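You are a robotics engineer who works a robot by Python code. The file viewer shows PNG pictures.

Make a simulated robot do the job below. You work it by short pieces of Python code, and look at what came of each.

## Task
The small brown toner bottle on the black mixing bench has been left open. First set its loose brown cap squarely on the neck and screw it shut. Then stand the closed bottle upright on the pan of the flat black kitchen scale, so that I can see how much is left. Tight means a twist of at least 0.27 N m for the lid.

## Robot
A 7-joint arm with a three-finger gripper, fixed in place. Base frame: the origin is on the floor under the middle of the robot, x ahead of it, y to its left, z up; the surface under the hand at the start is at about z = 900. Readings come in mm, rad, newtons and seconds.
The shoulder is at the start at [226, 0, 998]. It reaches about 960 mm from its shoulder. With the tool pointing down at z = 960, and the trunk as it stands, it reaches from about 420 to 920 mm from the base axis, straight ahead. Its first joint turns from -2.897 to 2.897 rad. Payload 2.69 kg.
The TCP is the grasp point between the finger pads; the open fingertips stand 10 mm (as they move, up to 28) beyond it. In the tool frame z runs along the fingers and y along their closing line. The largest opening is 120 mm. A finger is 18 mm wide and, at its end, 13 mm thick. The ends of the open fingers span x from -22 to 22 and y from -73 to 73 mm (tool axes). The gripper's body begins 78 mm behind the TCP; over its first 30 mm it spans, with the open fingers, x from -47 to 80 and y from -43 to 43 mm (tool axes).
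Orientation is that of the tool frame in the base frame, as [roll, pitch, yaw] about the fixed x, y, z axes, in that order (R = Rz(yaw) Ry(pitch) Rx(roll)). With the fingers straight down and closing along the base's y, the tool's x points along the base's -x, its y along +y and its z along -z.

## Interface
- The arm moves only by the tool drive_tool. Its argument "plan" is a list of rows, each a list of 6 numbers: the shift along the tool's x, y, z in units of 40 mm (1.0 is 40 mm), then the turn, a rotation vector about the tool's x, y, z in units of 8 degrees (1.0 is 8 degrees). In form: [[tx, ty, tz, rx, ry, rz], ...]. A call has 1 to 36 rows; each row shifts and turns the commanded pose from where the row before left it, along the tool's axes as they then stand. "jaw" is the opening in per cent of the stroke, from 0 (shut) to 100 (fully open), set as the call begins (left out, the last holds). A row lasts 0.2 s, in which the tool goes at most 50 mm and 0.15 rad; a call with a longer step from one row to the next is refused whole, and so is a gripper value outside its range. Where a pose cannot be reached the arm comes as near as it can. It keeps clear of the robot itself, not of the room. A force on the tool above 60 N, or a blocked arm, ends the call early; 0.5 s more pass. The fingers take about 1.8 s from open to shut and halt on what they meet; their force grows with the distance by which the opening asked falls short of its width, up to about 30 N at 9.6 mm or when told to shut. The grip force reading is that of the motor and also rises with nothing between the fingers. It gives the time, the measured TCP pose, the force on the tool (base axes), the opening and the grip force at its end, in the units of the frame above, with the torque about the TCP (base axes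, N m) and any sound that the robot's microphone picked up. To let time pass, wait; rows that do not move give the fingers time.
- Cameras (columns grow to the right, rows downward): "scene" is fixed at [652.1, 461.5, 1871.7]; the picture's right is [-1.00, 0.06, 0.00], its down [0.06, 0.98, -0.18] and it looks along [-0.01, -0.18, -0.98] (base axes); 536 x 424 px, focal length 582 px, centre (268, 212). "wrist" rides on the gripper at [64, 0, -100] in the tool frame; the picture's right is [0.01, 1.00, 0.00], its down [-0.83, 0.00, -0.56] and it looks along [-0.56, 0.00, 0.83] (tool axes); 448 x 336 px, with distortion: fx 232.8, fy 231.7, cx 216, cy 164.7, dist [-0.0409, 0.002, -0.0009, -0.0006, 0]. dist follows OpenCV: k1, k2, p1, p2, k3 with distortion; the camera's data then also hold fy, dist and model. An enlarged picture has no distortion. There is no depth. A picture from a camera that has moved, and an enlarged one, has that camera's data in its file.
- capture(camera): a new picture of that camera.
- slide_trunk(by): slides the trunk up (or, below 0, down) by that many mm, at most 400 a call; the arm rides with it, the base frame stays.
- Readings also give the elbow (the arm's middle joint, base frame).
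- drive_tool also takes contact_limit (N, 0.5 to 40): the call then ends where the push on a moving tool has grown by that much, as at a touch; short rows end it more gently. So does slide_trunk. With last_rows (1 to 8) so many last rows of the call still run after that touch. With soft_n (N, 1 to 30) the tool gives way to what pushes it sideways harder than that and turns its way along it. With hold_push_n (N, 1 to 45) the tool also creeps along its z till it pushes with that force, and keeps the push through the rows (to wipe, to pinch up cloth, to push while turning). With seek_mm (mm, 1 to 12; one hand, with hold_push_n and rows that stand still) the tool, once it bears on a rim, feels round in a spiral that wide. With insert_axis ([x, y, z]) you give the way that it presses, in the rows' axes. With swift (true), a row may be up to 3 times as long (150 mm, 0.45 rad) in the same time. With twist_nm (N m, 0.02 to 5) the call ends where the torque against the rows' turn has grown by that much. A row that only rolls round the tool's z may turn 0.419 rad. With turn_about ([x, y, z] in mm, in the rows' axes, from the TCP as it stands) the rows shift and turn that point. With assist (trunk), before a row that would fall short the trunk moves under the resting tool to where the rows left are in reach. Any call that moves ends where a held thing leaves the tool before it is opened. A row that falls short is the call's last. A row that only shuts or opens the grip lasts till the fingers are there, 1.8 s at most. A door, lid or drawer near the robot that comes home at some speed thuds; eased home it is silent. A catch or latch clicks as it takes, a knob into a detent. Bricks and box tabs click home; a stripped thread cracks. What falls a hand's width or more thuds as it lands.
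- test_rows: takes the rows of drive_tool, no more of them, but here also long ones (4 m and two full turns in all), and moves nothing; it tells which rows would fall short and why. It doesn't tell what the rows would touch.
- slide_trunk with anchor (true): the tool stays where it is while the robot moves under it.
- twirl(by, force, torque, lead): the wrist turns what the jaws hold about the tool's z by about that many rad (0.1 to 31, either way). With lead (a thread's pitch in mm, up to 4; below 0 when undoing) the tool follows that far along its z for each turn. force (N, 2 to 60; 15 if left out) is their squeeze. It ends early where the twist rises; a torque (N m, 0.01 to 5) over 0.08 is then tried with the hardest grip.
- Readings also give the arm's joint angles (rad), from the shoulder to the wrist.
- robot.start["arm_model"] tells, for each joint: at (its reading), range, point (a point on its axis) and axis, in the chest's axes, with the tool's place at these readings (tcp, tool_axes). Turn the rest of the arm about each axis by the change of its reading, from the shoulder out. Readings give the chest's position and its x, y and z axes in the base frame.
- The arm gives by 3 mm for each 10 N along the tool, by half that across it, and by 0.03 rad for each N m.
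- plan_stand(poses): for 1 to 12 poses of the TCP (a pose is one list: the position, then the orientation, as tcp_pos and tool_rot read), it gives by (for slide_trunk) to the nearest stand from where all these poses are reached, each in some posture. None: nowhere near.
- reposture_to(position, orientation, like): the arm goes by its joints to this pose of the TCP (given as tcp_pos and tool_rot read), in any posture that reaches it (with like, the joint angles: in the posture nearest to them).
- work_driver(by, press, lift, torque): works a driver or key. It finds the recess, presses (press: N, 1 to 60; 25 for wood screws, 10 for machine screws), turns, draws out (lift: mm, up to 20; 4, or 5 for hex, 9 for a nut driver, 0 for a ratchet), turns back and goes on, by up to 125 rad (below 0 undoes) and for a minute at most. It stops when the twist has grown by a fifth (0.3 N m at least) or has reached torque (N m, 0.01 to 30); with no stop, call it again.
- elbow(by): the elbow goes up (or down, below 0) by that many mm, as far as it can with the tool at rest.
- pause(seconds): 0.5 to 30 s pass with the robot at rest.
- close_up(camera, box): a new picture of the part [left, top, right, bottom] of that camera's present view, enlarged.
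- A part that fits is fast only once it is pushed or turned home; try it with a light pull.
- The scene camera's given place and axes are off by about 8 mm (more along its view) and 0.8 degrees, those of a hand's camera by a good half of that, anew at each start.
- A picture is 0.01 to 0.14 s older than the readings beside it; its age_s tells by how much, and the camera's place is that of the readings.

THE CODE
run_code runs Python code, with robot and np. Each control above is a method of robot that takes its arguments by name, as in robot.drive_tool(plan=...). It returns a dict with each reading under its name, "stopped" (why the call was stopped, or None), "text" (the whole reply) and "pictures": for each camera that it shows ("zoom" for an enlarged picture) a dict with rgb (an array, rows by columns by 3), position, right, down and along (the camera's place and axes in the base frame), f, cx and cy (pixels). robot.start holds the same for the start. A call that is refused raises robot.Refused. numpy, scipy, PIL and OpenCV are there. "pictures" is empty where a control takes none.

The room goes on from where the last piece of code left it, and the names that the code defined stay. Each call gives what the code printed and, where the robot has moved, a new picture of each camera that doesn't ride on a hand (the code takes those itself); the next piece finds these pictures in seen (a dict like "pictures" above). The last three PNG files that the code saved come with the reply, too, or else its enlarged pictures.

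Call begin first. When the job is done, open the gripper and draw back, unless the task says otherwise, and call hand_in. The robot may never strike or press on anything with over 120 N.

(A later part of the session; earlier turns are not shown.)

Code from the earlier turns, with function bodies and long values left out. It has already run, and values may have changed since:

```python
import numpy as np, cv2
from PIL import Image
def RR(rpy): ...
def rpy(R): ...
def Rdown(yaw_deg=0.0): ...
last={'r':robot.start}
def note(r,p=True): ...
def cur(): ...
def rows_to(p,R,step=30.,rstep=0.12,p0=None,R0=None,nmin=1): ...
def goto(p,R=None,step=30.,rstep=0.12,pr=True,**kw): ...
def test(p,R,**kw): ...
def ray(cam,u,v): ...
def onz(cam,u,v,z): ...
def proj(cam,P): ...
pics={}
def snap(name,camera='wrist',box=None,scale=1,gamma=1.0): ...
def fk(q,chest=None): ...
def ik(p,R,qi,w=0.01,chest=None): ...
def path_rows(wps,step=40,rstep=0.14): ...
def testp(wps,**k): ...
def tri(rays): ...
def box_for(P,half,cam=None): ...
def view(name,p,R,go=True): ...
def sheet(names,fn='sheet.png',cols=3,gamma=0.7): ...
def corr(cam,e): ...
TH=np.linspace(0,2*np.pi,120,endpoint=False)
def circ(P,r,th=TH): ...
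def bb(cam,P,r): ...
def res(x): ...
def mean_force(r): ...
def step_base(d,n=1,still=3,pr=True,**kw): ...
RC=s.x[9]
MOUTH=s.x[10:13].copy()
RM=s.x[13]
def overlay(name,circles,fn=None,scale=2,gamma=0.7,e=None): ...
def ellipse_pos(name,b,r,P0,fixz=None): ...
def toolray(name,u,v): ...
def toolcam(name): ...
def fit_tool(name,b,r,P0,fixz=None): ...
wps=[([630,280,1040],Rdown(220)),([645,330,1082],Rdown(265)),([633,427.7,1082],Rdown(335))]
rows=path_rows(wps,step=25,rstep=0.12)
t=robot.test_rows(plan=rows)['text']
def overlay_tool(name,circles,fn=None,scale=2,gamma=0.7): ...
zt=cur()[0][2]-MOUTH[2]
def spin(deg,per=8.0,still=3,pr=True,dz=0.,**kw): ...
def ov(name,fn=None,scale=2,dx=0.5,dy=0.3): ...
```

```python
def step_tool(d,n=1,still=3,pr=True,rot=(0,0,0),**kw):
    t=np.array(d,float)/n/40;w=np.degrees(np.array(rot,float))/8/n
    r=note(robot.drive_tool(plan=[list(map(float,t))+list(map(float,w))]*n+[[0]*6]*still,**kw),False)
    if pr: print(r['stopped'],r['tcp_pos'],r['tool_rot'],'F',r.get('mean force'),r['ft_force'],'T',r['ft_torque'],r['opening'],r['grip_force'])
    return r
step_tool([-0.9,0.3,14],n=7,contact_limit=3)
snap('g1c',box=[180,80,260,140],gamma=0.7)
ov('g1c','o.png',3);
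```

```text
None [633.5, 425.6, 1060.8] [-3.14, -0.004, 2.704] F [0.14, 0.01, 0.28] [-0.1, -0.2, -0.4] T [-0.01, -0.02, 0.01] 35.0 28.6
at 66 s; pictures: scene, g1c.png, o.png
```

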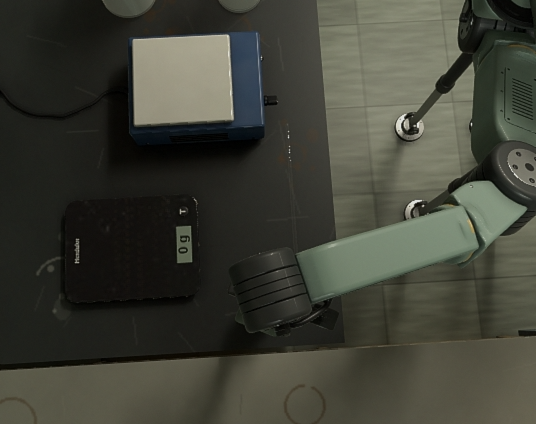

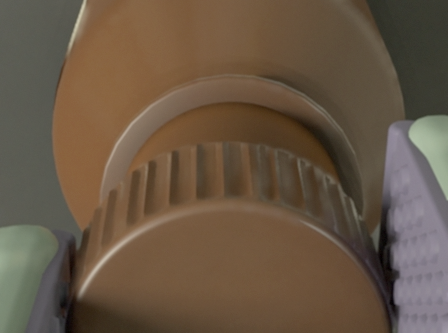

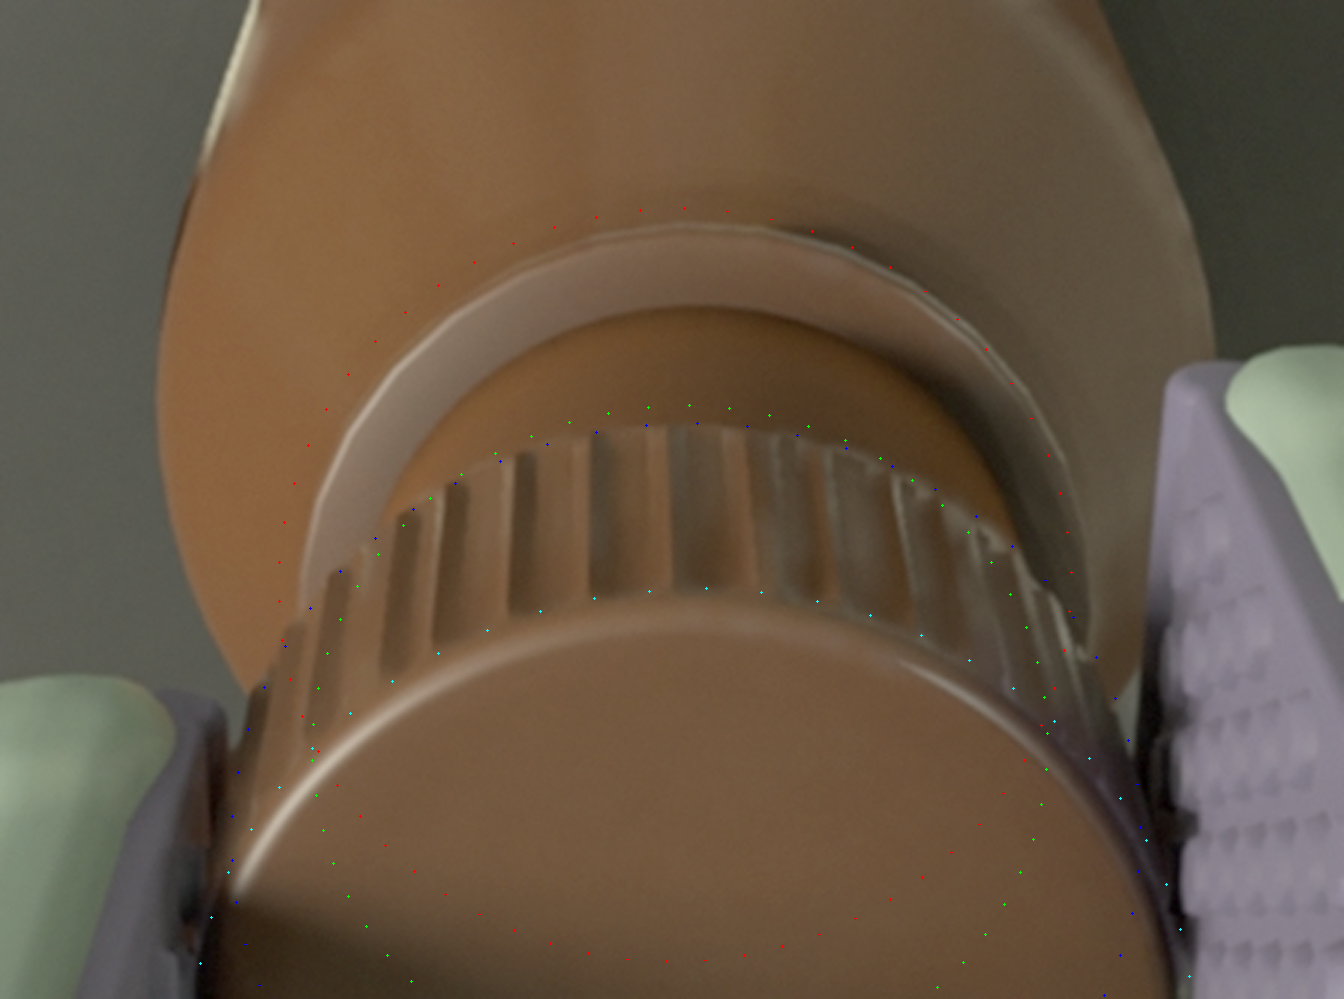

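```python
step_tool([-0.2,0.8,3],n=3,contact_limit=3)
snap('g2c',box=[180,80,260,140],gamma=0.7)
r=step_tool([0,0,18],n=24,contact_limit=3)
print(r['text'])
snap('g3c',box=[180,80,260,140],gamma=0.7)
Image.fromarray(np.hstack([ov('g2c'),ov('g3c')])).save('o.png')
```

```text
None [634.2, 427.4, 1057.8] [-3.14, -0.004, 2.704] F [-0.03, 0.5, -0.25] [-0.1, 0.1, -0.1] T [-0.01, -0.01, 0.0] 35.0 28.7
stopped in row 23: the force on the tool changed by as much as was asked; the commanded pose now lies on the row's line, as far along as the tool got [634.3, 426.5, 1041.4] [3.138, -0.003, 2.705] F None [0.5, -1.1, -0.1] T [0.03, -0.04, 0.03] 35.0 28.6
time: 72.7
tcp_pos: [634.3, 426.5, 1041.4]
tool_rot: [3.138, -0.003, 2.705]
ft_force: [0.5, -1.1, -0.1]
ft_torque: [0.03, -0.04, 0.03]
opening: 35.0
grip_force: 28.6
joint angles: [-1.4, 1.984, 1.391, 1.082, 1.278, 1.911, -2.475]
elbow: [314.1, 313.6, 1147.3]
joints allow a turn about the tool's z of: [5.411, -0.524]
trunk travel left (down, up): [-574.0, 39.0]
chest position: [126.3, -0.7, 998.2]
chest axes: [[1.0, 0.0, 0.0], [0.0, 1.0, 0.0], [0.0, 0.0, 1.0]]
stopped in row 23: the force on the tool changed by as much as was asked; the commanded pose now lies on the row's line, as far along as the tool got
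at 73 s; pictures: scene, g2c.png, g3c.png, o.png
```

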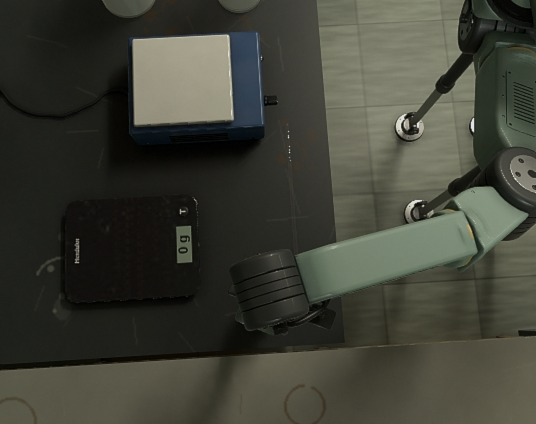

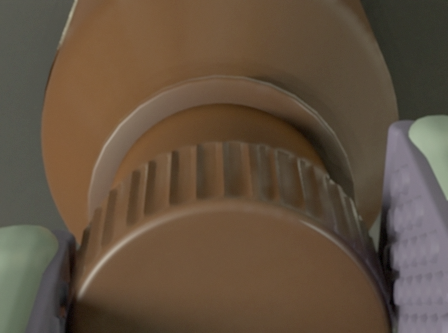

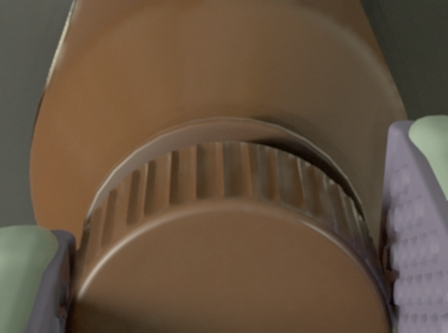

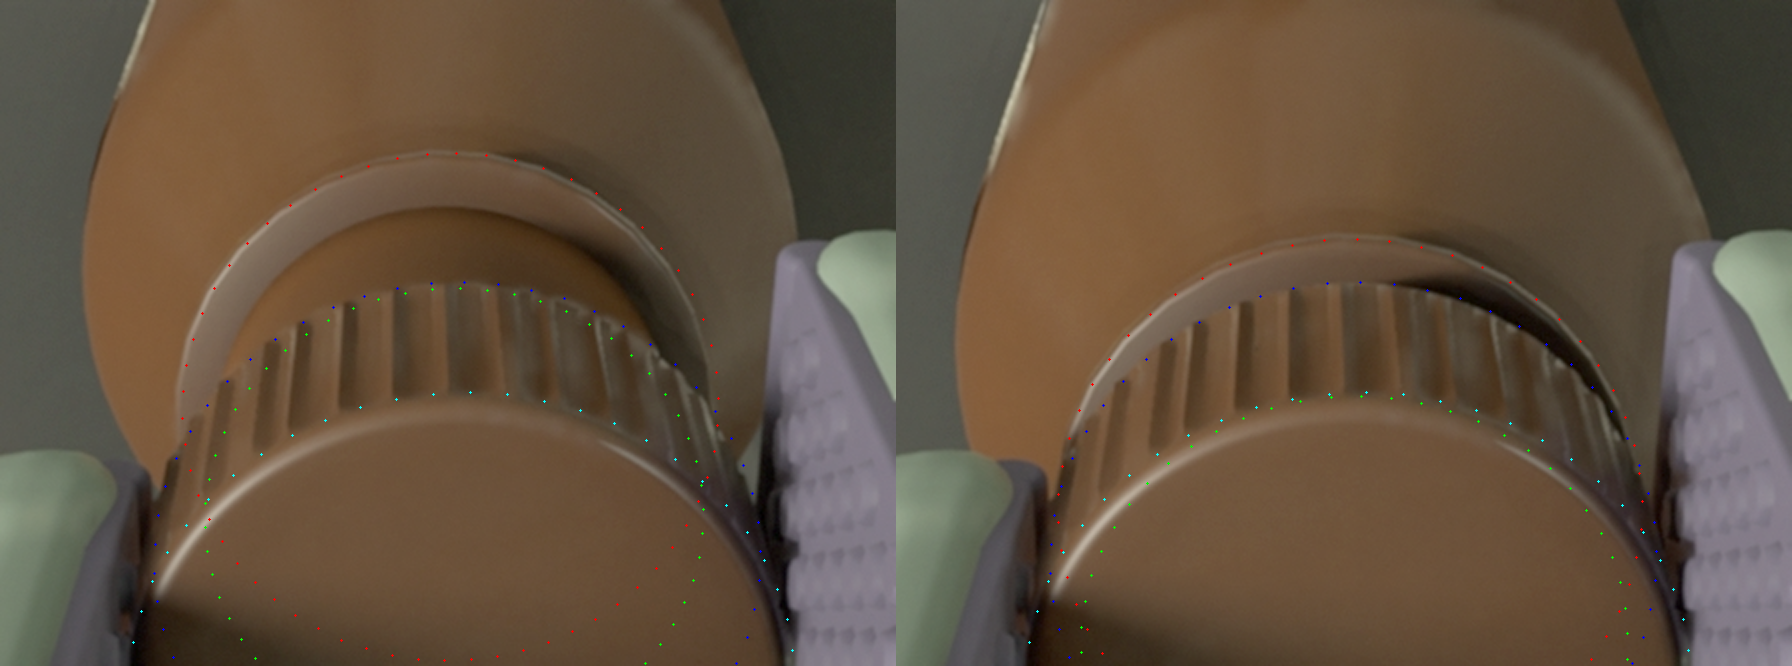

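```python
BOX=[140,45,300,165]
snap('h0',box=BOX,gamma=0.7)
r=step_tool([0,0,0],still=6,hold_push_n=10);print(r['text'])
r=spin(60,per=4,hold_push_n=10,twist_nm=0.15);print(r['text'])
snap('h1',box=BOX,gamma=0.7)
snap('h1c',box=[180,80,260,140],gamma=0.7)
sheet(['h0','h1','h1c'])
```

```text
None [633.9, 426.3, 1041.4] [3.134, -0.002, 2.704] F [0.29, 1.65, 9.23] [-0.2, 1.3, 10.1] T [0.03, -0.01, -0.02] 35.0 28.7
time: 74.3
tcp_pos: [633.9, 426.3, 1041.4]
tool_rot: [3.134, -0.002, 2.704]
ft_force: [-0.2, 1.3, 10.1]
mean force: [0.29, 1.65, 9.23]
ft_torque: [0.03, -0.01, -0.02]
opening: 35.0
grip_force: 28.7
joint angles: [-1.403, 1.984, 1.389, 1.087, 1.278, 1.908, -2.477]
elbow: [314.6, 315.5, 1150.1]
joints allow a turn about the tool's z of: [5.411, -0.524]
trunk travel left (down, up): [-574.0, 39.0]
chest position: [125.8, -0.9, 998.3]
chest axes: [[1.0, 0.0, 0.0007], [0.0, 1.0, 0.0003], [-0.0007, -0.0003, 1.0]]
None [633.6, 426.4, 1041.8] [3.14, -0.003, 1.659] F [-1.31, 0.24, 9.75] [-1.5, -0.2, 9.0] T [0.02, 0.05, 0.02] 35.0 28.8 q7 -1.44
time: 78.1
tcp_pos: [633.6, 426.4, 1041.8]
tool_rot: [3.14, -0.003, 1.659]
ft_force: [-1.5, -0.2, 9.0]
mean force: [-1.31, 0.24, 9.75]
ft_torque: [0.02, 0.05, 0.02]
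opening: 35.0
grip_force: 28.8
joint angles: [-1.395, 1.946, 1.332, 1.086, 1.333, 1.944, -1.44]
elbow: [318.1, 321.2, 1137.7]
joints allow a turn about the tool's z of: [4.363, -1.571]
trunk travel left (down, up): [-574.0, 39.0]
chest position: [125.8, -1.0, 998.3]
chest axes: [[1.0, 0.0, 0.0008], [0.0, 1.0, 0.0004], [-0.0008, -0.0004, 1.0]]
at 78 s; pictures: scene, h1.png, h1c.png, sheet.png
```

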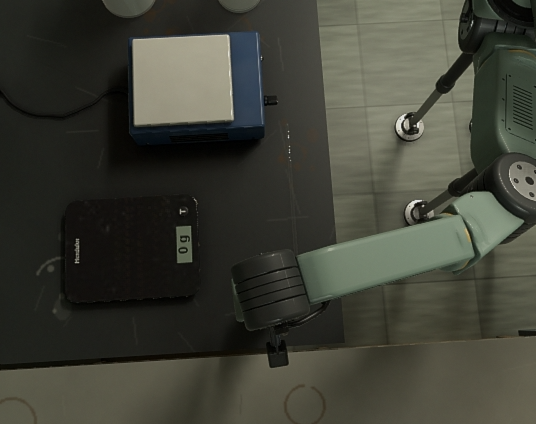

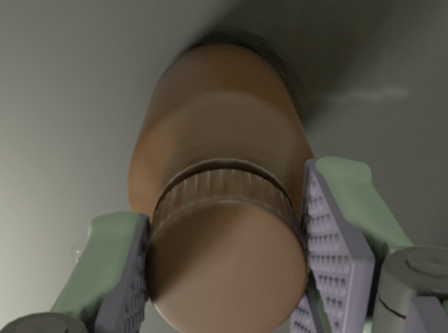

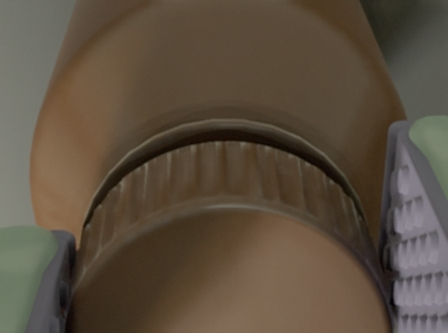

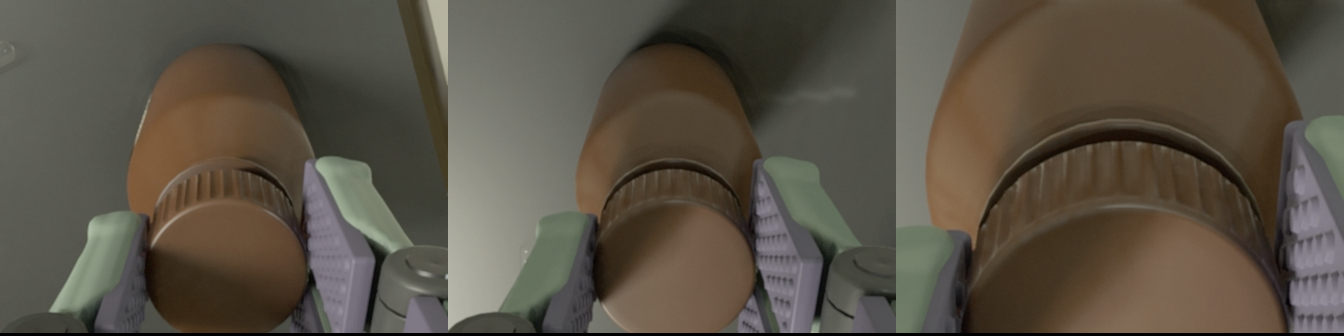

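```python
names=[]
for i in range(4):
    r=spin(50,per=4,hold_push_n=15,twist_nm=0.15)
    snap('i%d'%i,box=BOX,gamma=0.7);snap('i%dc'%i,box=[180,80,260,140],gamma=0.7);names.append('i%d'%i)
    if r['stopped'] or abs(r['ft_torque'][2])>0.12: print(r['text']);break
sheet(names+[n+'c' for n in names],cols=len(names))
```

```text
None [633.7, 425.6, 1041.6] [-3.141, -0.007, 0.791] F [-1.12, 1.41, 14.52] [-0.4, 1.8, 16.3] T [-0.05, 0.07, 0.0] 35.0 28.8 q7 -0.581
None [633.8, 425.5, 1041.2] [-3.136, -0.003, -0.086] F [-0.7, 2.05, 14.88] [0.6, 2.6, 16.8] T [0.05, 0.07, 0.04] 35.0 28.7 q7 0.29
None [634.7, 426.0, 1040.0] [-3.139, 0.001, -0.96] F [0.91, 1.46, 15.07] [0.0, 1.7, 14.1] T [-0.07, 0.12, 0.01] 35.0 29.3 q7 1.164
None [636.8, 424.8, 1039.0] [3.141, -0.002, -1.834] F [1.15, -1.35, 15.19] [2.0, -1.5, 13.7] T [-0.04, 0.02, 0.07] 35.0 28.6 q7 2.033
at 93 s; pictures: scene, i3.png, i3c.png, sheet.png
```

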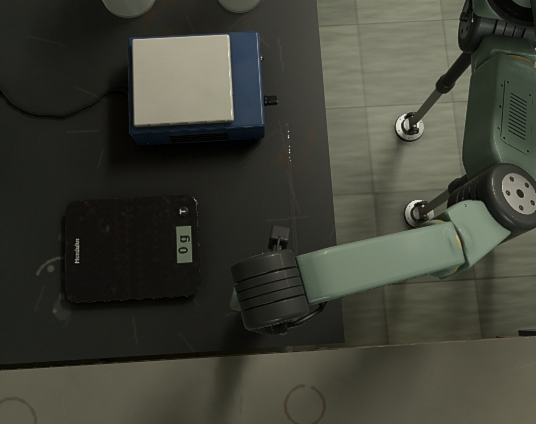

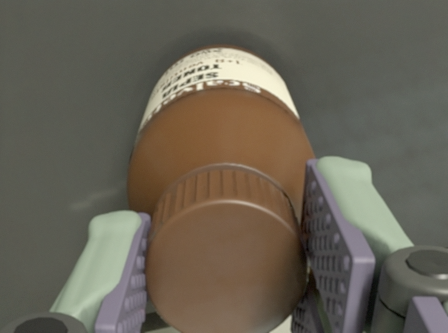

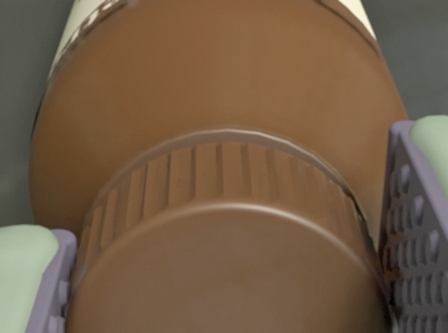

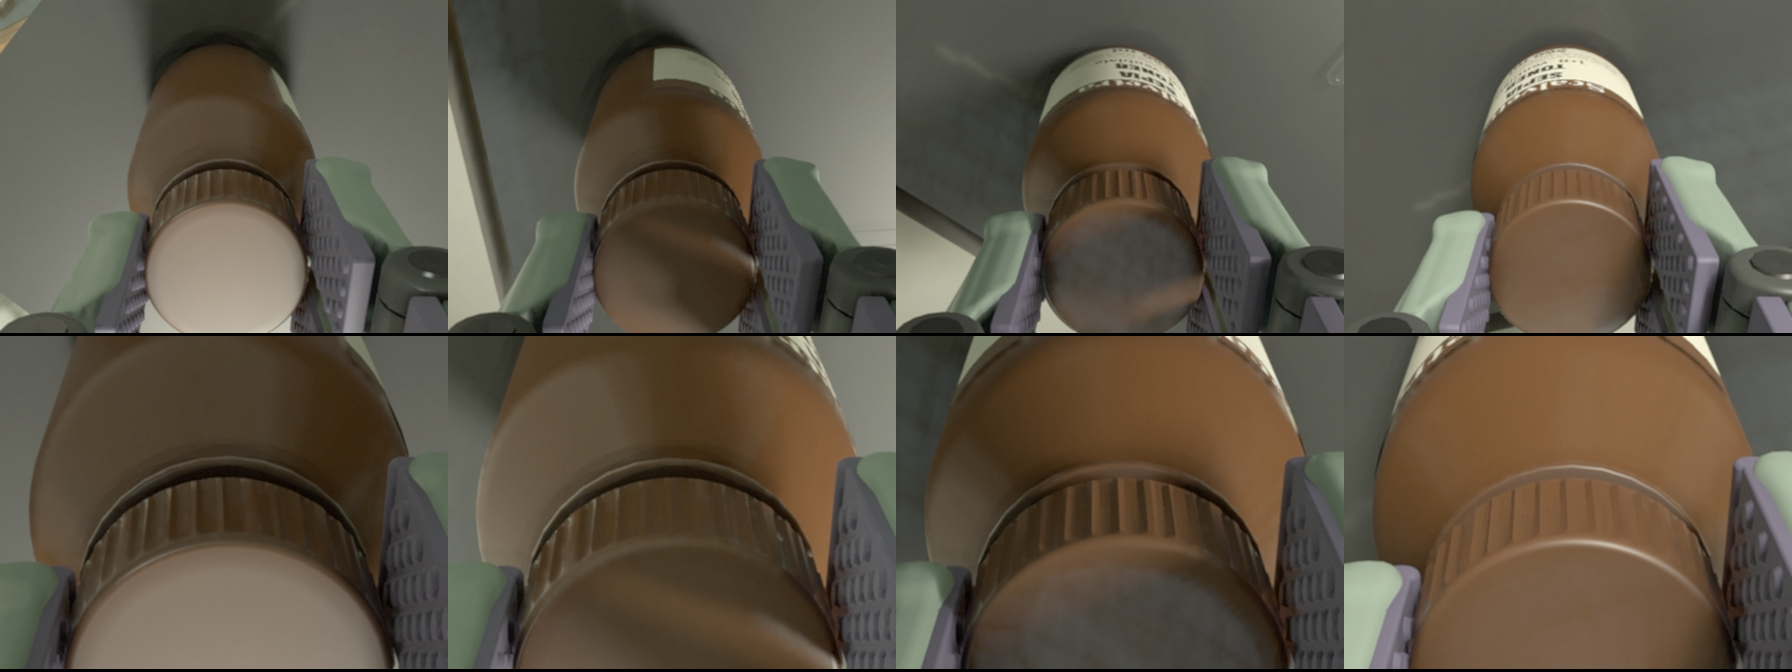

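```python
def tq(n=6):
    T=[];F=[]
    for i in range(n):
        r=note(robot.pause(seconds=0.5),False);T.append(r['ft_torque']);F.append(r['mean force'])
    print('Tmean',np.round(np.mean(T,0),3),'Tz',np.array(T)[:,2],'F',np.round(np.mean(F,0),1),r['tcp_pos'],r['tool_rot'])
tq(4)
step_tool([0,0,0],still=6,hold_push_n=25)
r=spin(44,per=2,hold_push_n=25,twist_nm=0.2);print(r['text'])
tq(4)
snap('j0',box=BOX,gamma=0.7);snap('j0c',box=[180,80,260,140],gamma=0.7)
sheet(['i3','j0','i3c','j0c'],cols=2)
```

```text
Tmean [-0.08   0.062  0.015] Tz [ 0.04 -0.01  0.02  0.01] F [ 1.3 -1.3 14.1] [636.7, 424.8, 1039.0] [-3.139, -0.001, -1.836]
None [636.5, 424.7, 1038.9] [-3.137, 0.0, -1.836] F [1.77, -0.24, 23.49] [2.1, -1.4, 25.1] T [-0.17, 0.09, 0.01] 35.0 28.6
None [634.5, 423.7, 1039.6] [3.139, 0.003, -2.599] F [0.25, -1.09, 25.25] [0.3, 0.4, 24.4] T [-0.08, 0.16, 0.13] 35.0 28.8 q7 2.794
time: 104.9
tcp_pos: [634.5, 423.7, 1039.6]
tool_rot: [3.139, 0.003, -2.599]
ft_force: [0.3, 0.4, 24.4]
mean force: [0.25, -1.09, 25.25]
ft_torque: [-0.08, 0.16, 0.13]
opening: 35.0
grip_force: 28.8
joint angles: [-1.372, 1.857, 1.197, 1.101, 1.468, 2.025, 2.794]
elbow: [325.4, 330.8, 1109.8]
joints allow a turn about the tool's z of: [0.175, -5.061]
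trunk travel left (down, up): [-574.0, 39.0]
chest position: [125.6, -1.0, 997.6]
chest axes: [[1.0, 0.0, 0.0017], [0.0, 1.0, 0.0013], [-0.0017, -0.0013, 1.0]]
Tmean [-0.048  0.207  0.055] Tz [0.09 0.05 0.02 0.06] F [ 0.3 -0.7 25.2] [634.5, 423.7, 1039.6] [3.141, 0.005, -2.606]
at 107 s; pictures: scene, j0.png, j0c.png, sheet.png
```

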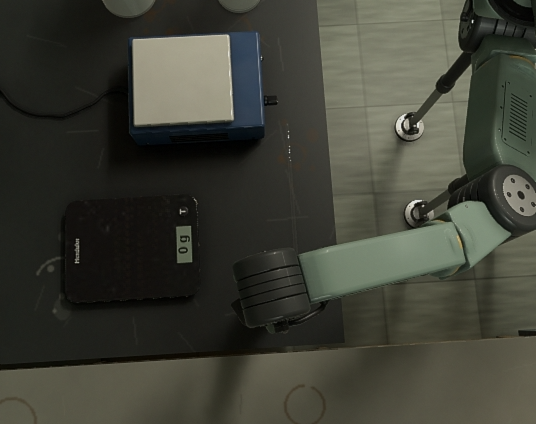

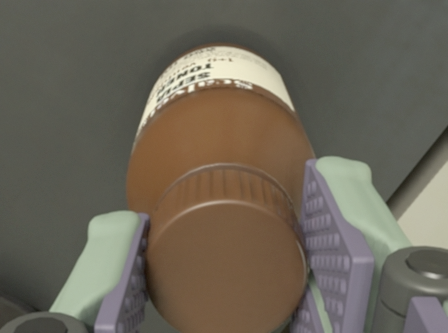

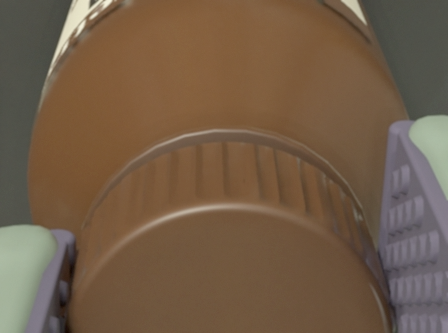

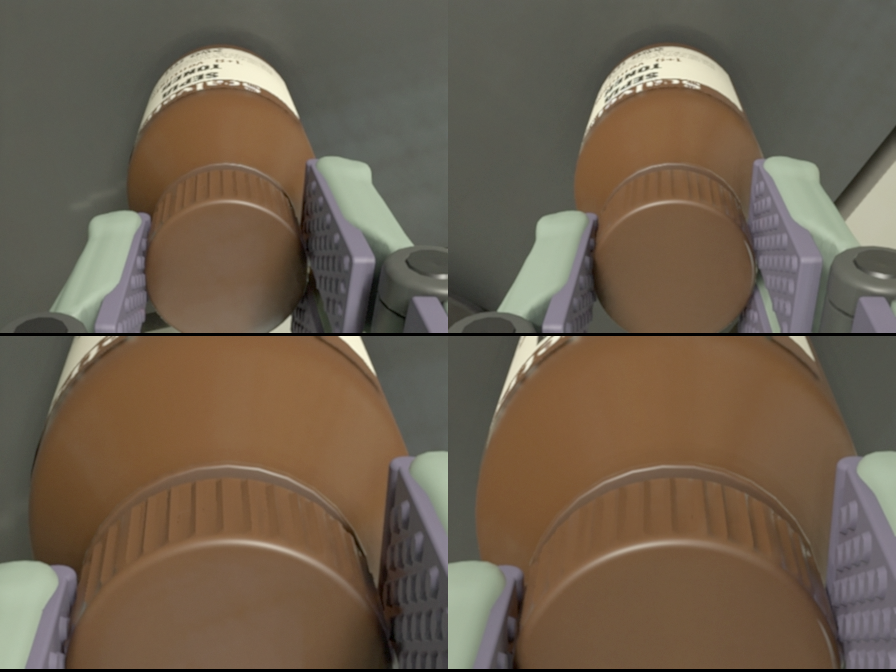

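```python
r=step_tool([0,0,-5],n=5)
for i in range(5):
    fz=r['mean force'][2]
    if abs(fz)<1.0: break
    r=step_tool([0,0,-fz*0.28],n=2)
step_tool([0,0,0],still=4,jaw=42)
snap('k0',box=BOX,gamma=0.7)
spin(-135,per=10)
snap('k1',box=BOX,gamma=0.7)
spin(-135,per=10)
snap('k2',box=BOX,gamma=0.7)
sheet(['k0','k1','k2'])
```

```text
None [634.3, 423.7, 1039.1] [3.139, 0.003, -2.606] F [-0.25, 0.16, 16.17] [-0.3, 0.1, 16.8] T [0.03, 0.1, 0.02] 35.0 28.9
None [635.4, 425.2, 1039.7] [-3.14, -0.003, -2.605] F [-1.36, -2.19, 8.33] [-1.1, -1.1, 7.8] T [-0.05, 0.11, -0.01] 35.0 28.7
None [634.8, 427.2, 1039.7] [-3.14, -0.002, -2.605] F [-0.85, -1.19, 2.79] [-0.8, -1.3, 2.2] T [-0.11, 0.05, 0.02] 35.0 28.4
None [634.5, 427.5, 1039.7] [3.141, 0.001, -2.604] F [0.11, -0.62, 0.51] [-0.9, -0.7, 0.6] T [-0.01, 0.04, 0.01] 35.0 28.5
None [634.5, 427.5, 1039.7] [3.141, 0.001, -2.604] F [-0.18, 0.16, -0.15] [-1.0, 0.5, -0.4] T [0.01, 0.01, 0.0] 50.2 0.1
None [634.8, 426.9, 1040.0] [3.138, 0.003, -0.247] F [-0.28, 0.16, 0.08] [0.1, -1.0, -0.1] T [-0.02, 0.01, -0.02] 50.2 0.1 q7 0.482
None [635.0, 427.7, 1038.9] [3.14, -0.001, 2.112] F [0.01, -0.12, -0.02] [1.1, 0.3, 0.5] T [0.01, -0.01, 0.02] 50.2 0.0 q7 -1.871
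at 121 s; pictures: scene, k1.png, k2.png, sheet.png
```

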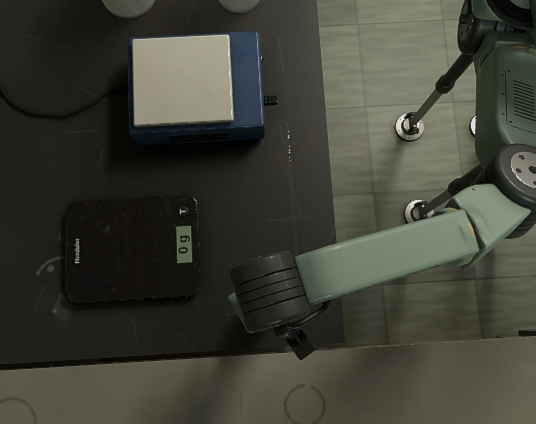

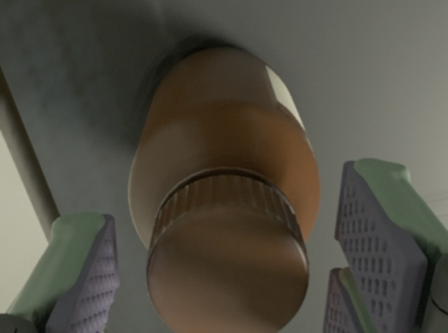

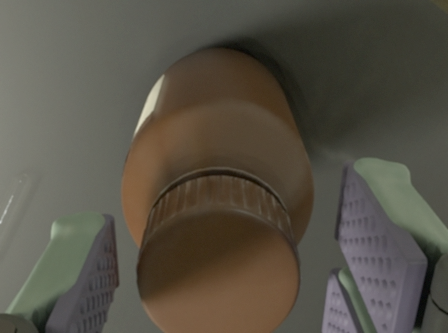

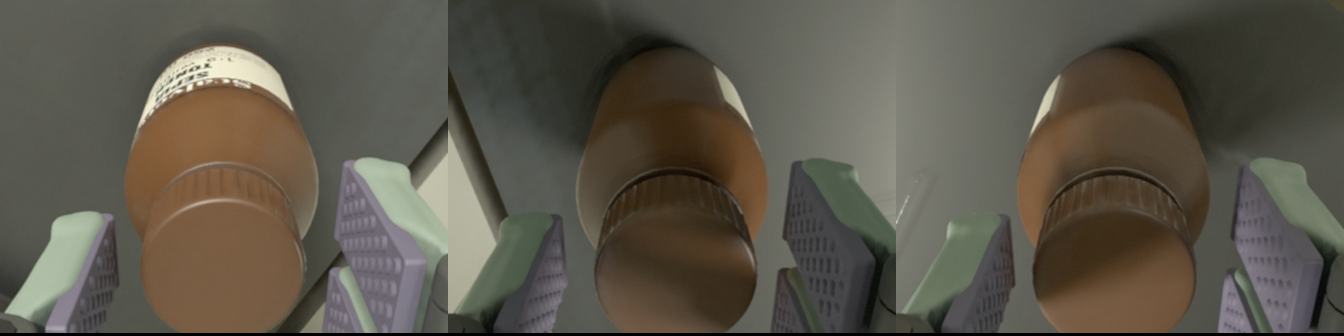

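```python
spin(150,per=10)
snap('l0',box=[150,85,290,190],gamma=0.7)
overlay_tool('l0',[([0.6,0.3,16.6],RC,(0,255,255)),([0.6,0.3,32.5],RC,(0,0,255))],'o.png',scale=2);
```

```text
None [636.5, 426.4, 1038.9] [3.14, 0.0, -0.511] F [-0.33, -0.08, -0.13] [0.4, 0.0, -0.4] T [0.0, -0.03, 0.03] 50.2 0.1 q7 0.73
at 125 s; pictures: scene, l0.png, o.png
```

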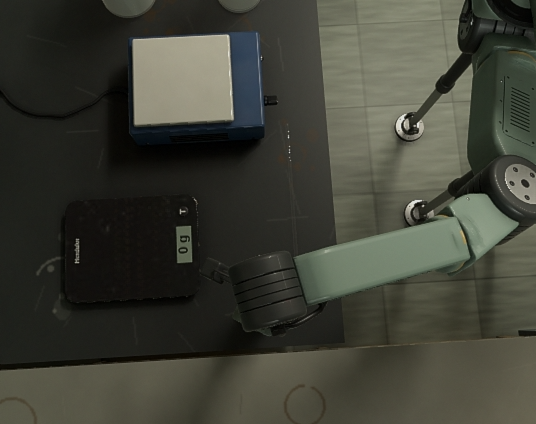

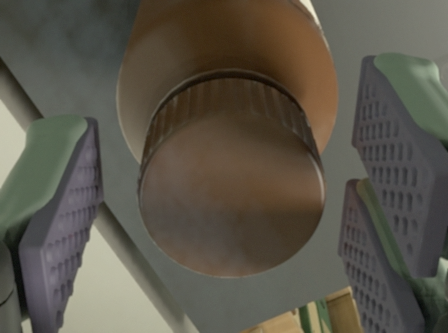

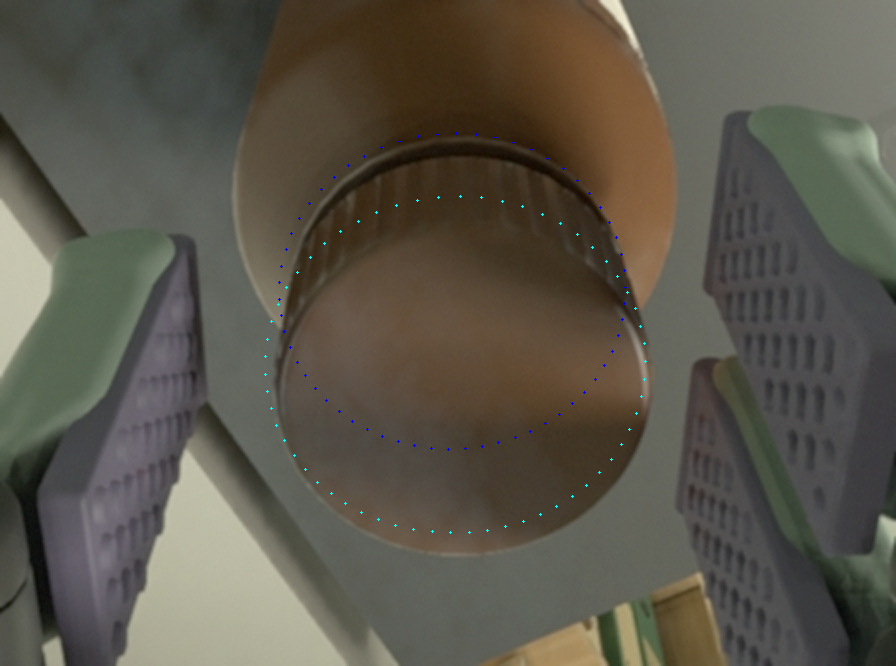

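```python
print(fit_tool('l0',[138,326,108,277],RC,[0,0,16.]))
step_tool([-2.0,0.7,1.5],n=3)
spin(25,per=8)
snap('l1',box=[150,85,290,190],gamma=0.7)
overlay_tool('l1',[([0.6,0.3,15.1],RC,(0,255,255)),([0.6,0.3,31],RC,(0,0,255))],'o.png',scale=2);
```

```text
(array([-1.04,  1.23, 15.61]), array([-1.1,  1.1,  1.1, -1.3]))
None [632.7, 428.5, 1037.9] [3.138, 0.002, -0.509] F [-0.11, 0.01, -0.15] [-0.4, 0.0, 0.0] T [0.01, -0.02, 0.0] 50.2 0.0
None [632.9, 428.5, 1037.5] [3.14, 0.001, -0.945] F [0.09, 0.15, 0.14] [-0.5, -0.1, -0.7] T [0.0, 0.01, 0.02] 50.2 0.0 q7 1.155
at 128 s; pictures: scene, l1.png, o.png
```

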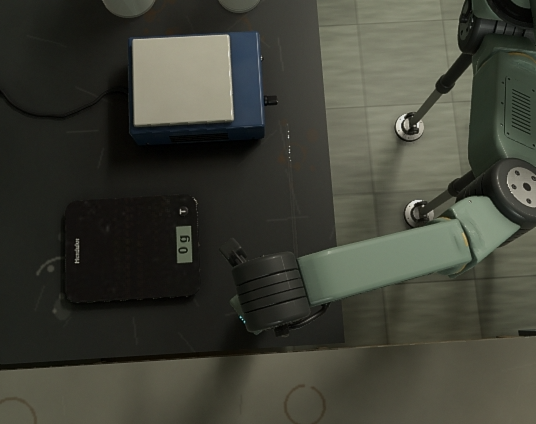

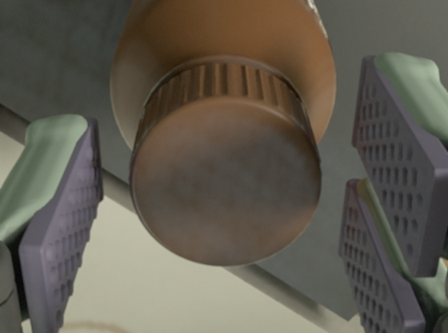

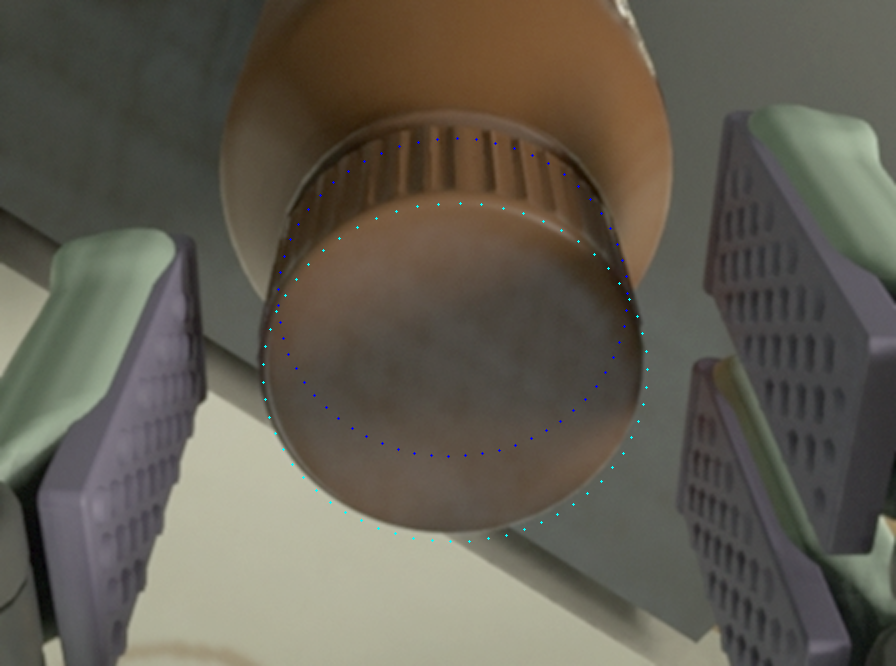

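```python
step_tool([0.8,-0.2,0],n=1)
step_tool([0,0,0],still=2,jaw=31)
step_tool([0,0,0],still=3,jaw=26)
step_tool([0,0,0],still=3,jaw=0)
B2=[165,50,275,132]
snap('m0',box=B2,gamma=0.7)
step_tool([0,0,0],still=6,hold_push_n=30)
snap('m1',box=B2,gamma=0.7)
step_tool([0,0,0],still=6,hold_push_n=44)
snap('m2',box=B2,gamma=0.7)
tq(3)
snap('m3',box=B2,gamma=0.7)
sheet(['m0','m1','m2','m3'],cols=2)
```

```text
None [633.6, 426.3, 1036.9] [3.14, 0.001, -0.943] F [-0.08, 0.07, 0.01] [0.1, 0.0, 0.1] T [0.01, 0.0, 0.01] 50.2 0.1
None [633.6, 426.3, 1036.9] [3.14, 0.001, -0.943] F [0.28, 0.13, 0.3] [0.2, 0.6, -0.3] T [-0.01, -0.03, -0.01] 36.8 0.0
None [633.6, 426.4, 1036.9] [3.14, 0.001, -0.943] F [0.16, 0.07, 0.34] [0.2, 0.6, -0.6] T [0.0, 0.03, 0.0] 35.0 10.4
None [633.7, 426.4, 1036.9] [3.14, 0.001, -0.943] F [0.27, 0.13, -0.07] [0.6, 0.7, -0.2] T [0.04, -0.03, -0.05] 35.0 27.7
None [633.0, 426.3, 1037.6] [-3.129, 0.002, -0.943] F [1.8, 2.69, 22.93] [2.4, 3.5, 28.8] T [-0.01, 0.02, -0.03] 35.0 28.5
None [633.0, 425.3, 1036.0] [-3.12, 0.001, -0.945] F [3.53, 5.25, 41.25] [4.1, 5.4, 43.9] T [0.11, -0.17, 0.03] 35.0 28.2
Tmean [ 0.113 -0.15   0.02 ] Tz [0.05 0.01 0.  ] F [ 3.9  5.6 43.3] [633.0, 425.3, 1035.9] [-3.12, 0.001, -0.945]
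at 137 s; pictures: scene, m2.png, m3.png, sheet.png
```

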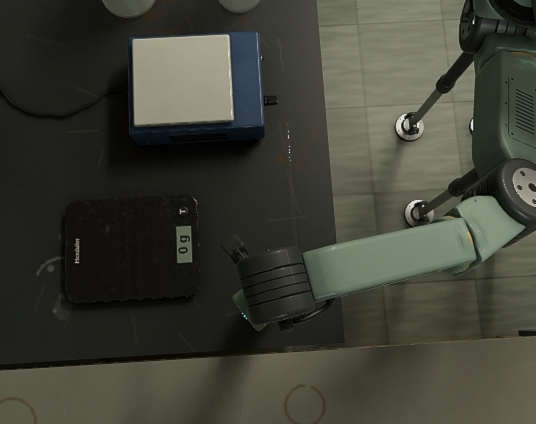

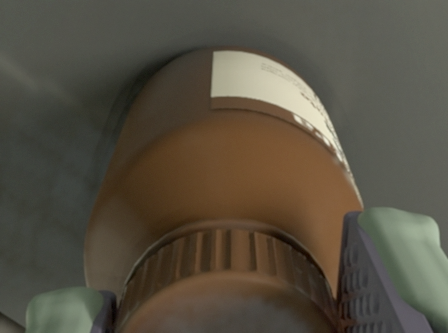

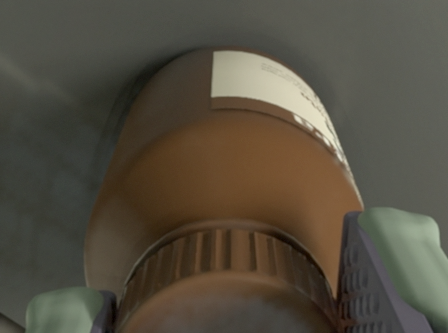

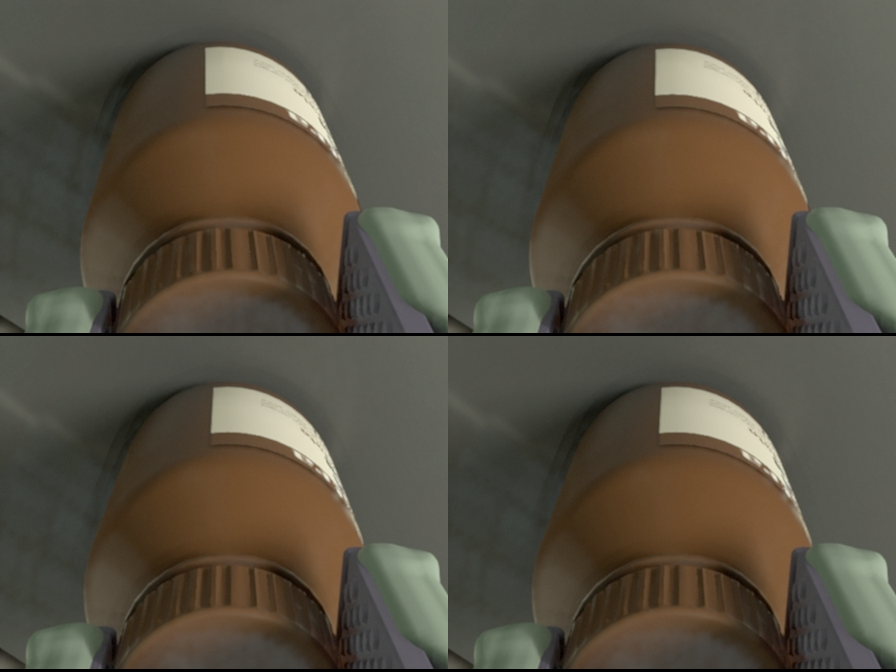

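```python
def level(push,gain=0.25,rg=0.8):
    r=last['r'];p,R=cur();F=np.array(r.get('mean force',r['ft_force']))
    z=R[:,2];w=np.cross(z,[0,0,-1.])*rg
    d=np.array([F[0],F[1],0])*gain
    dt=R.T@d;dt[2]=0
    return step_tool(dt,n=3,rot=R.T@w,still=4,hold_push_n=push)
level(44);level(44);tq(3)
snap('m4',box=B2,gamma=0.7)
```

```text
None [633.4, 425.6, 1036.5] [-3.133, -0.006, -0.945] F [3.54, 3.0, 43.77] [3.6, 3.0, 41.9] T [0.1, -0.36, -0.03] 35.0 28.4
None [633.8, 425.5, 1036.4] [-3.14, -0.002, -0.946] F [0.75, 2.29, 43.74] [0.4, 2.8, 44.2] T [-0.03, -0.32, 0.03] 35.0 28.2
Tmean [-0.007 -0.313  0.017] Tz [0.05 0.   0.  ] F [ 1.   2.6 44. ] [633.8, 425.5, 1036.4] [-3.14, -0.002, -0.946]
at 142 s; pictures: scene, m4.png
```

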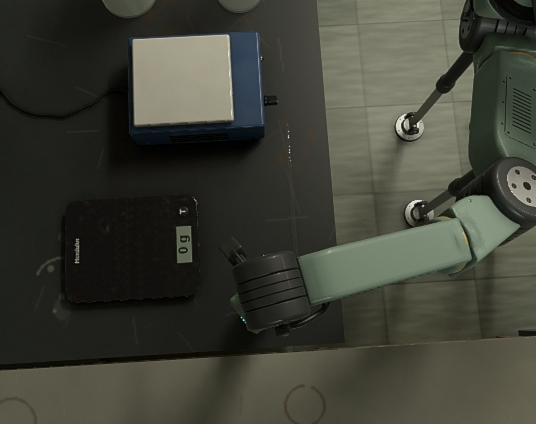

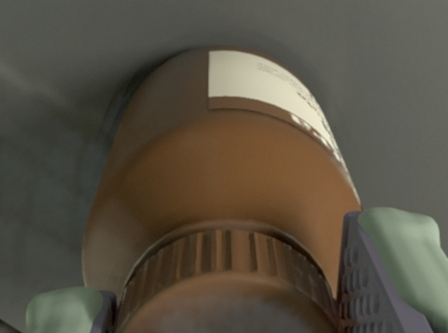

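```python
r=spin(24,per=2,still=0,hold_push_n=44,twist_nm=0.33);print(r['text'])
snap('n0',box=B2,gamma=0.7)
tq(3)
sheet(['m4','n0'],cols=2)
```

```text
None [633.8, 425.7, 1035.6] [3.141, -0.003, -1.355] F None [2.8, 0.0, 41.9] T [0.01, -0.19, 0.3] 35.0 28.7 q7 1.567
time: 146.5
tcp_pos: [633.8, 425.7, 1035.6]
tool_rot: [3.141, -0.003, -1.355]
ft_force: [2.8, 0.0, 41.9]
ft_torque: [0.01, -0.19, 0.3]
opening: 35.0
grip_force: 28.7
joint angles: [-1.379, 1.901, 1.279, 1.08, 1.393, 1.979, 1.567]
elbow: [321.7, 324.3, 1121.3]
joints allow a turn about the tool's z of: [1.396, -3.316]
trunk travel left (down, up): [-574.0, 39.0]
chest position: [124.1, -0.8, 997.7]
chest axes: [[1.0, 0.0, 0.003], [0.0, 1.0, 0.002], [-0.003, -0.002, 1.0]]
Tmean [-0.043 -0.187  0.12 ] Tz [0.15 0.11 0.1 ] F [ 2.1  0.5 42.9] [633.8, 425.7, 1035.6] [3.138, -0.005, -1.363]
at 149 s; pictures: scene, n0.png, sheet.png
```

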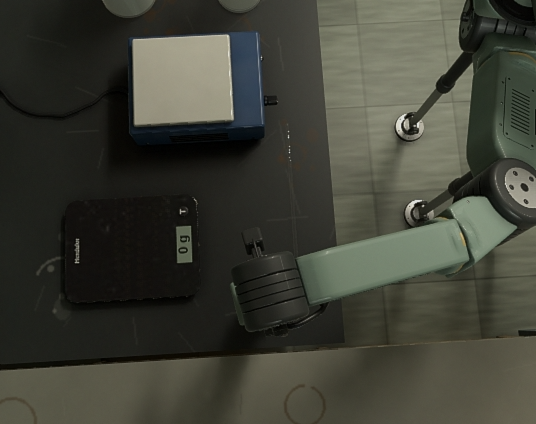

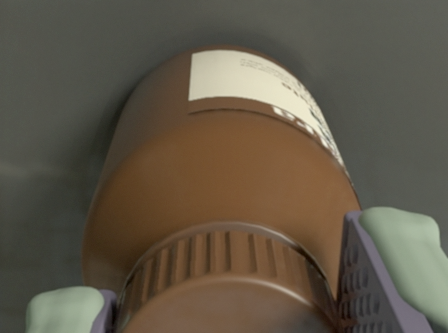

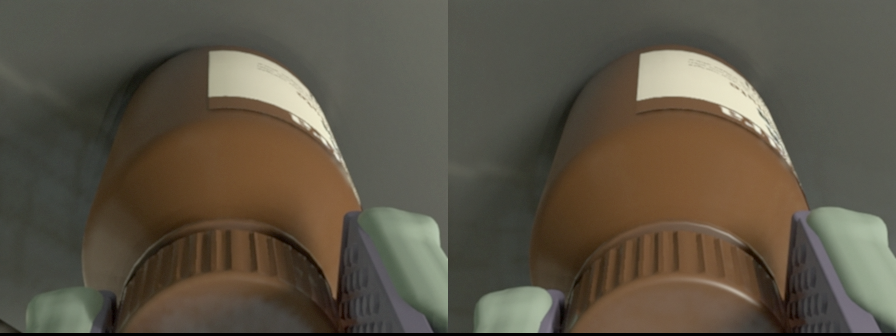

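```python
r=step_tool([0,0,2.5],n=4)
r=step_tool([0,0,float(np.clip((52-r['mean force'][2])*0.4,-1,2.2))],n=4)
tq(3)
snap('n1',box=B2,gamma=0.7)
r=spin(20,per=2,still=0,twist_nm=0.33);print(r['text'])
snap('n2',box=B2,gamma=0.7)
tq(2)
sheet(['m4','n0','n1','n2'],cols=2)
```

```text
None [633.9, 425.6, 1035.5] [3.141, -0.005, -1.365] F [1.04, 0.69, 48.63] [0.6, 0.7, 49.4] T [-0.05, -0.18, 0.02] 35.0 28.3
None [633.9, 425.5, 1035.3] [-3.14, -0.005, -1.365] F [0.58, 1.32, 50.04] [0.7, 1.1, 49.9] T [-0.1, -0.23, 0.06] 35.0 28.4
Tmean [-0.09  -0.21  -0.003] Tz [-0.04  0.01  0.02] F [ 1.   0.8 50. ] [633.9, 425.5, 1035.2] [-3.14, -0.005, -1.367]
None [633.6, 425.4, 1030.7] [3.134, -0.001, -1.707] F None [0.4, 1.0, 39.8] T [-0.02, -0.19, 0.27] 34.4 27.1 q7 1.92
time: 157.0
tcp_pos: [633.6, 425.4, 1030.7]
tool_rot: [3.134, -0.001, -1.707]
ft_force: [0.4, 1.0, 39.8]
ft_torque: [-0.02, -0.19, 0.27]
opening: 34.4
grip_force: 27.1
joint angles: [-1.391, 1.918, 1.325, 1.096, 1.358, 1.948, 1.92]
elbow: [318.7, 322.9, 1129.2]
joints allow a turn about the tool's z of: [1.047, -2.443]
trunk travel left (down, up): [-574.0, 39.0]
chest position: [123.2, -0.9, 997.2]
chest axes: [[1.0, 0.0, 0.0028], [0.0, 1.0, 0.0018], [-0.0028, -0.0018, 1.0]]
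Tmean [ 0.01  -0.155  0.17 ] Tz [0.17 0.17] F [ 0.6  1.6 40. ] [633.6, 425.3, 1030.7] [3.135, -0.003, -1.713]
at 158 s; pictures: scene, n1.png, n2.png, sheet.png
```

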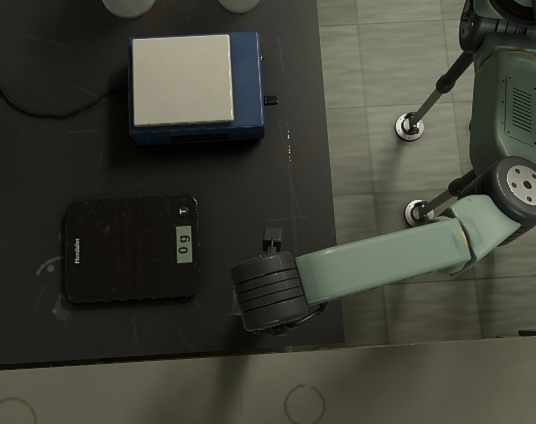

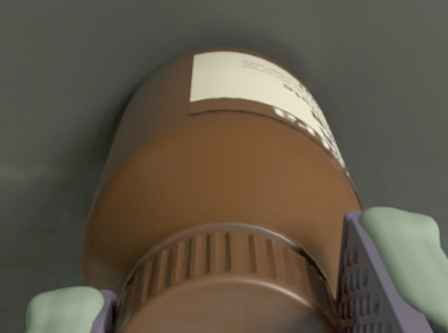

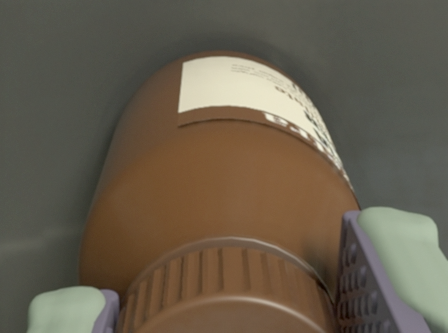

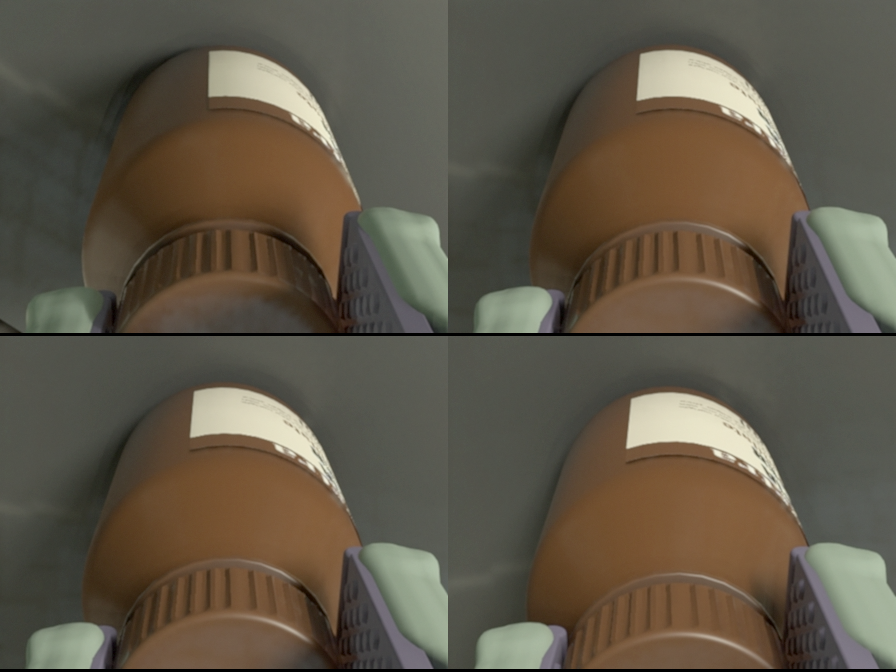

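```python
r=step_tool([0,0,0],still=8,hold_push_n=20)
r=step_tool([0,0,0],still=8,hold_push_n=4)
for i in range(4):
    fz=r['mean force'][2]
    if abs(fz)<1.0: break
    r=step_tool([0,0,-fz*0.35],n=2)
r=level(1,gain=0.2)
step_tool([0,0,0],still=4,jaw=42)
step_tool([0,0,-6],n=3)
snap('o0',box=[150,85,290,190],gamma=0.7)
snap('o1',box=B2,gamma=0.7)
sheet(['o0','o1'],cols=2)
ims=[cv2.resize((255*(pics[n]['rgb'][30:333,100:350]/255.)**0.7).astype(np.uint8),None,fx=2,fy=2,interpolation=cv2.INTER_CUBIC) for n in ['m4','n0','n1','n2']]
Image.fromarray(np.hstack(ims)).save('o.png')
```

```text
None [634.7, 426.2, 1031.4] [3.131, -0.007, -1.714] F [-1.22, -0.56, 22.61] [-1.6, -0.8, 20.8] T [0.09, -0.1, 0.0] 34.4 26.9
None [635.7, 429.0, 1031.3] [3.124, -0.014, -1.716] F [-0.55, -0.71, 6.56] [-1.2, -0.5, 3.6] T [-0.05, -0.03, -0.01] 34.4 27.6
None [636.2, 429.5, 1031.1] [3.122, -0.015, -1.715] F [-0.09, -0.63, 0.12] [-0.1, -0.7, 0.5] T [-0.07, -0.02, -0.04] 34.4 27.5
None [635.7, 429.2, 1030.9] [3.132, -0.005, -1.714] F [-0.49, -0.43, 1.73] [-0.1, 0.3, 0.9] T [-0.04, 0.01, 0.01] 34.4 26.3
None [635.2, 429.3, 1030.7] [3.14, -0.004, -1.713] F [-0.1, 0.12, -0.05] [-0.1, -0.7, 0.6] T [0.0, 0.0, -0.01] 50.5 0.0
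None [635.1, 428.0, 1036.3] [3.14, -0.004, -1.713] F [-0.16, -0.34, -0.54] [-0.5, -0.7, -0.1] T [0.01, 0.01, 0.02] 50.5 0.0
at 168 s; pictures: scene, o1.png, sheet.png, o.png
```

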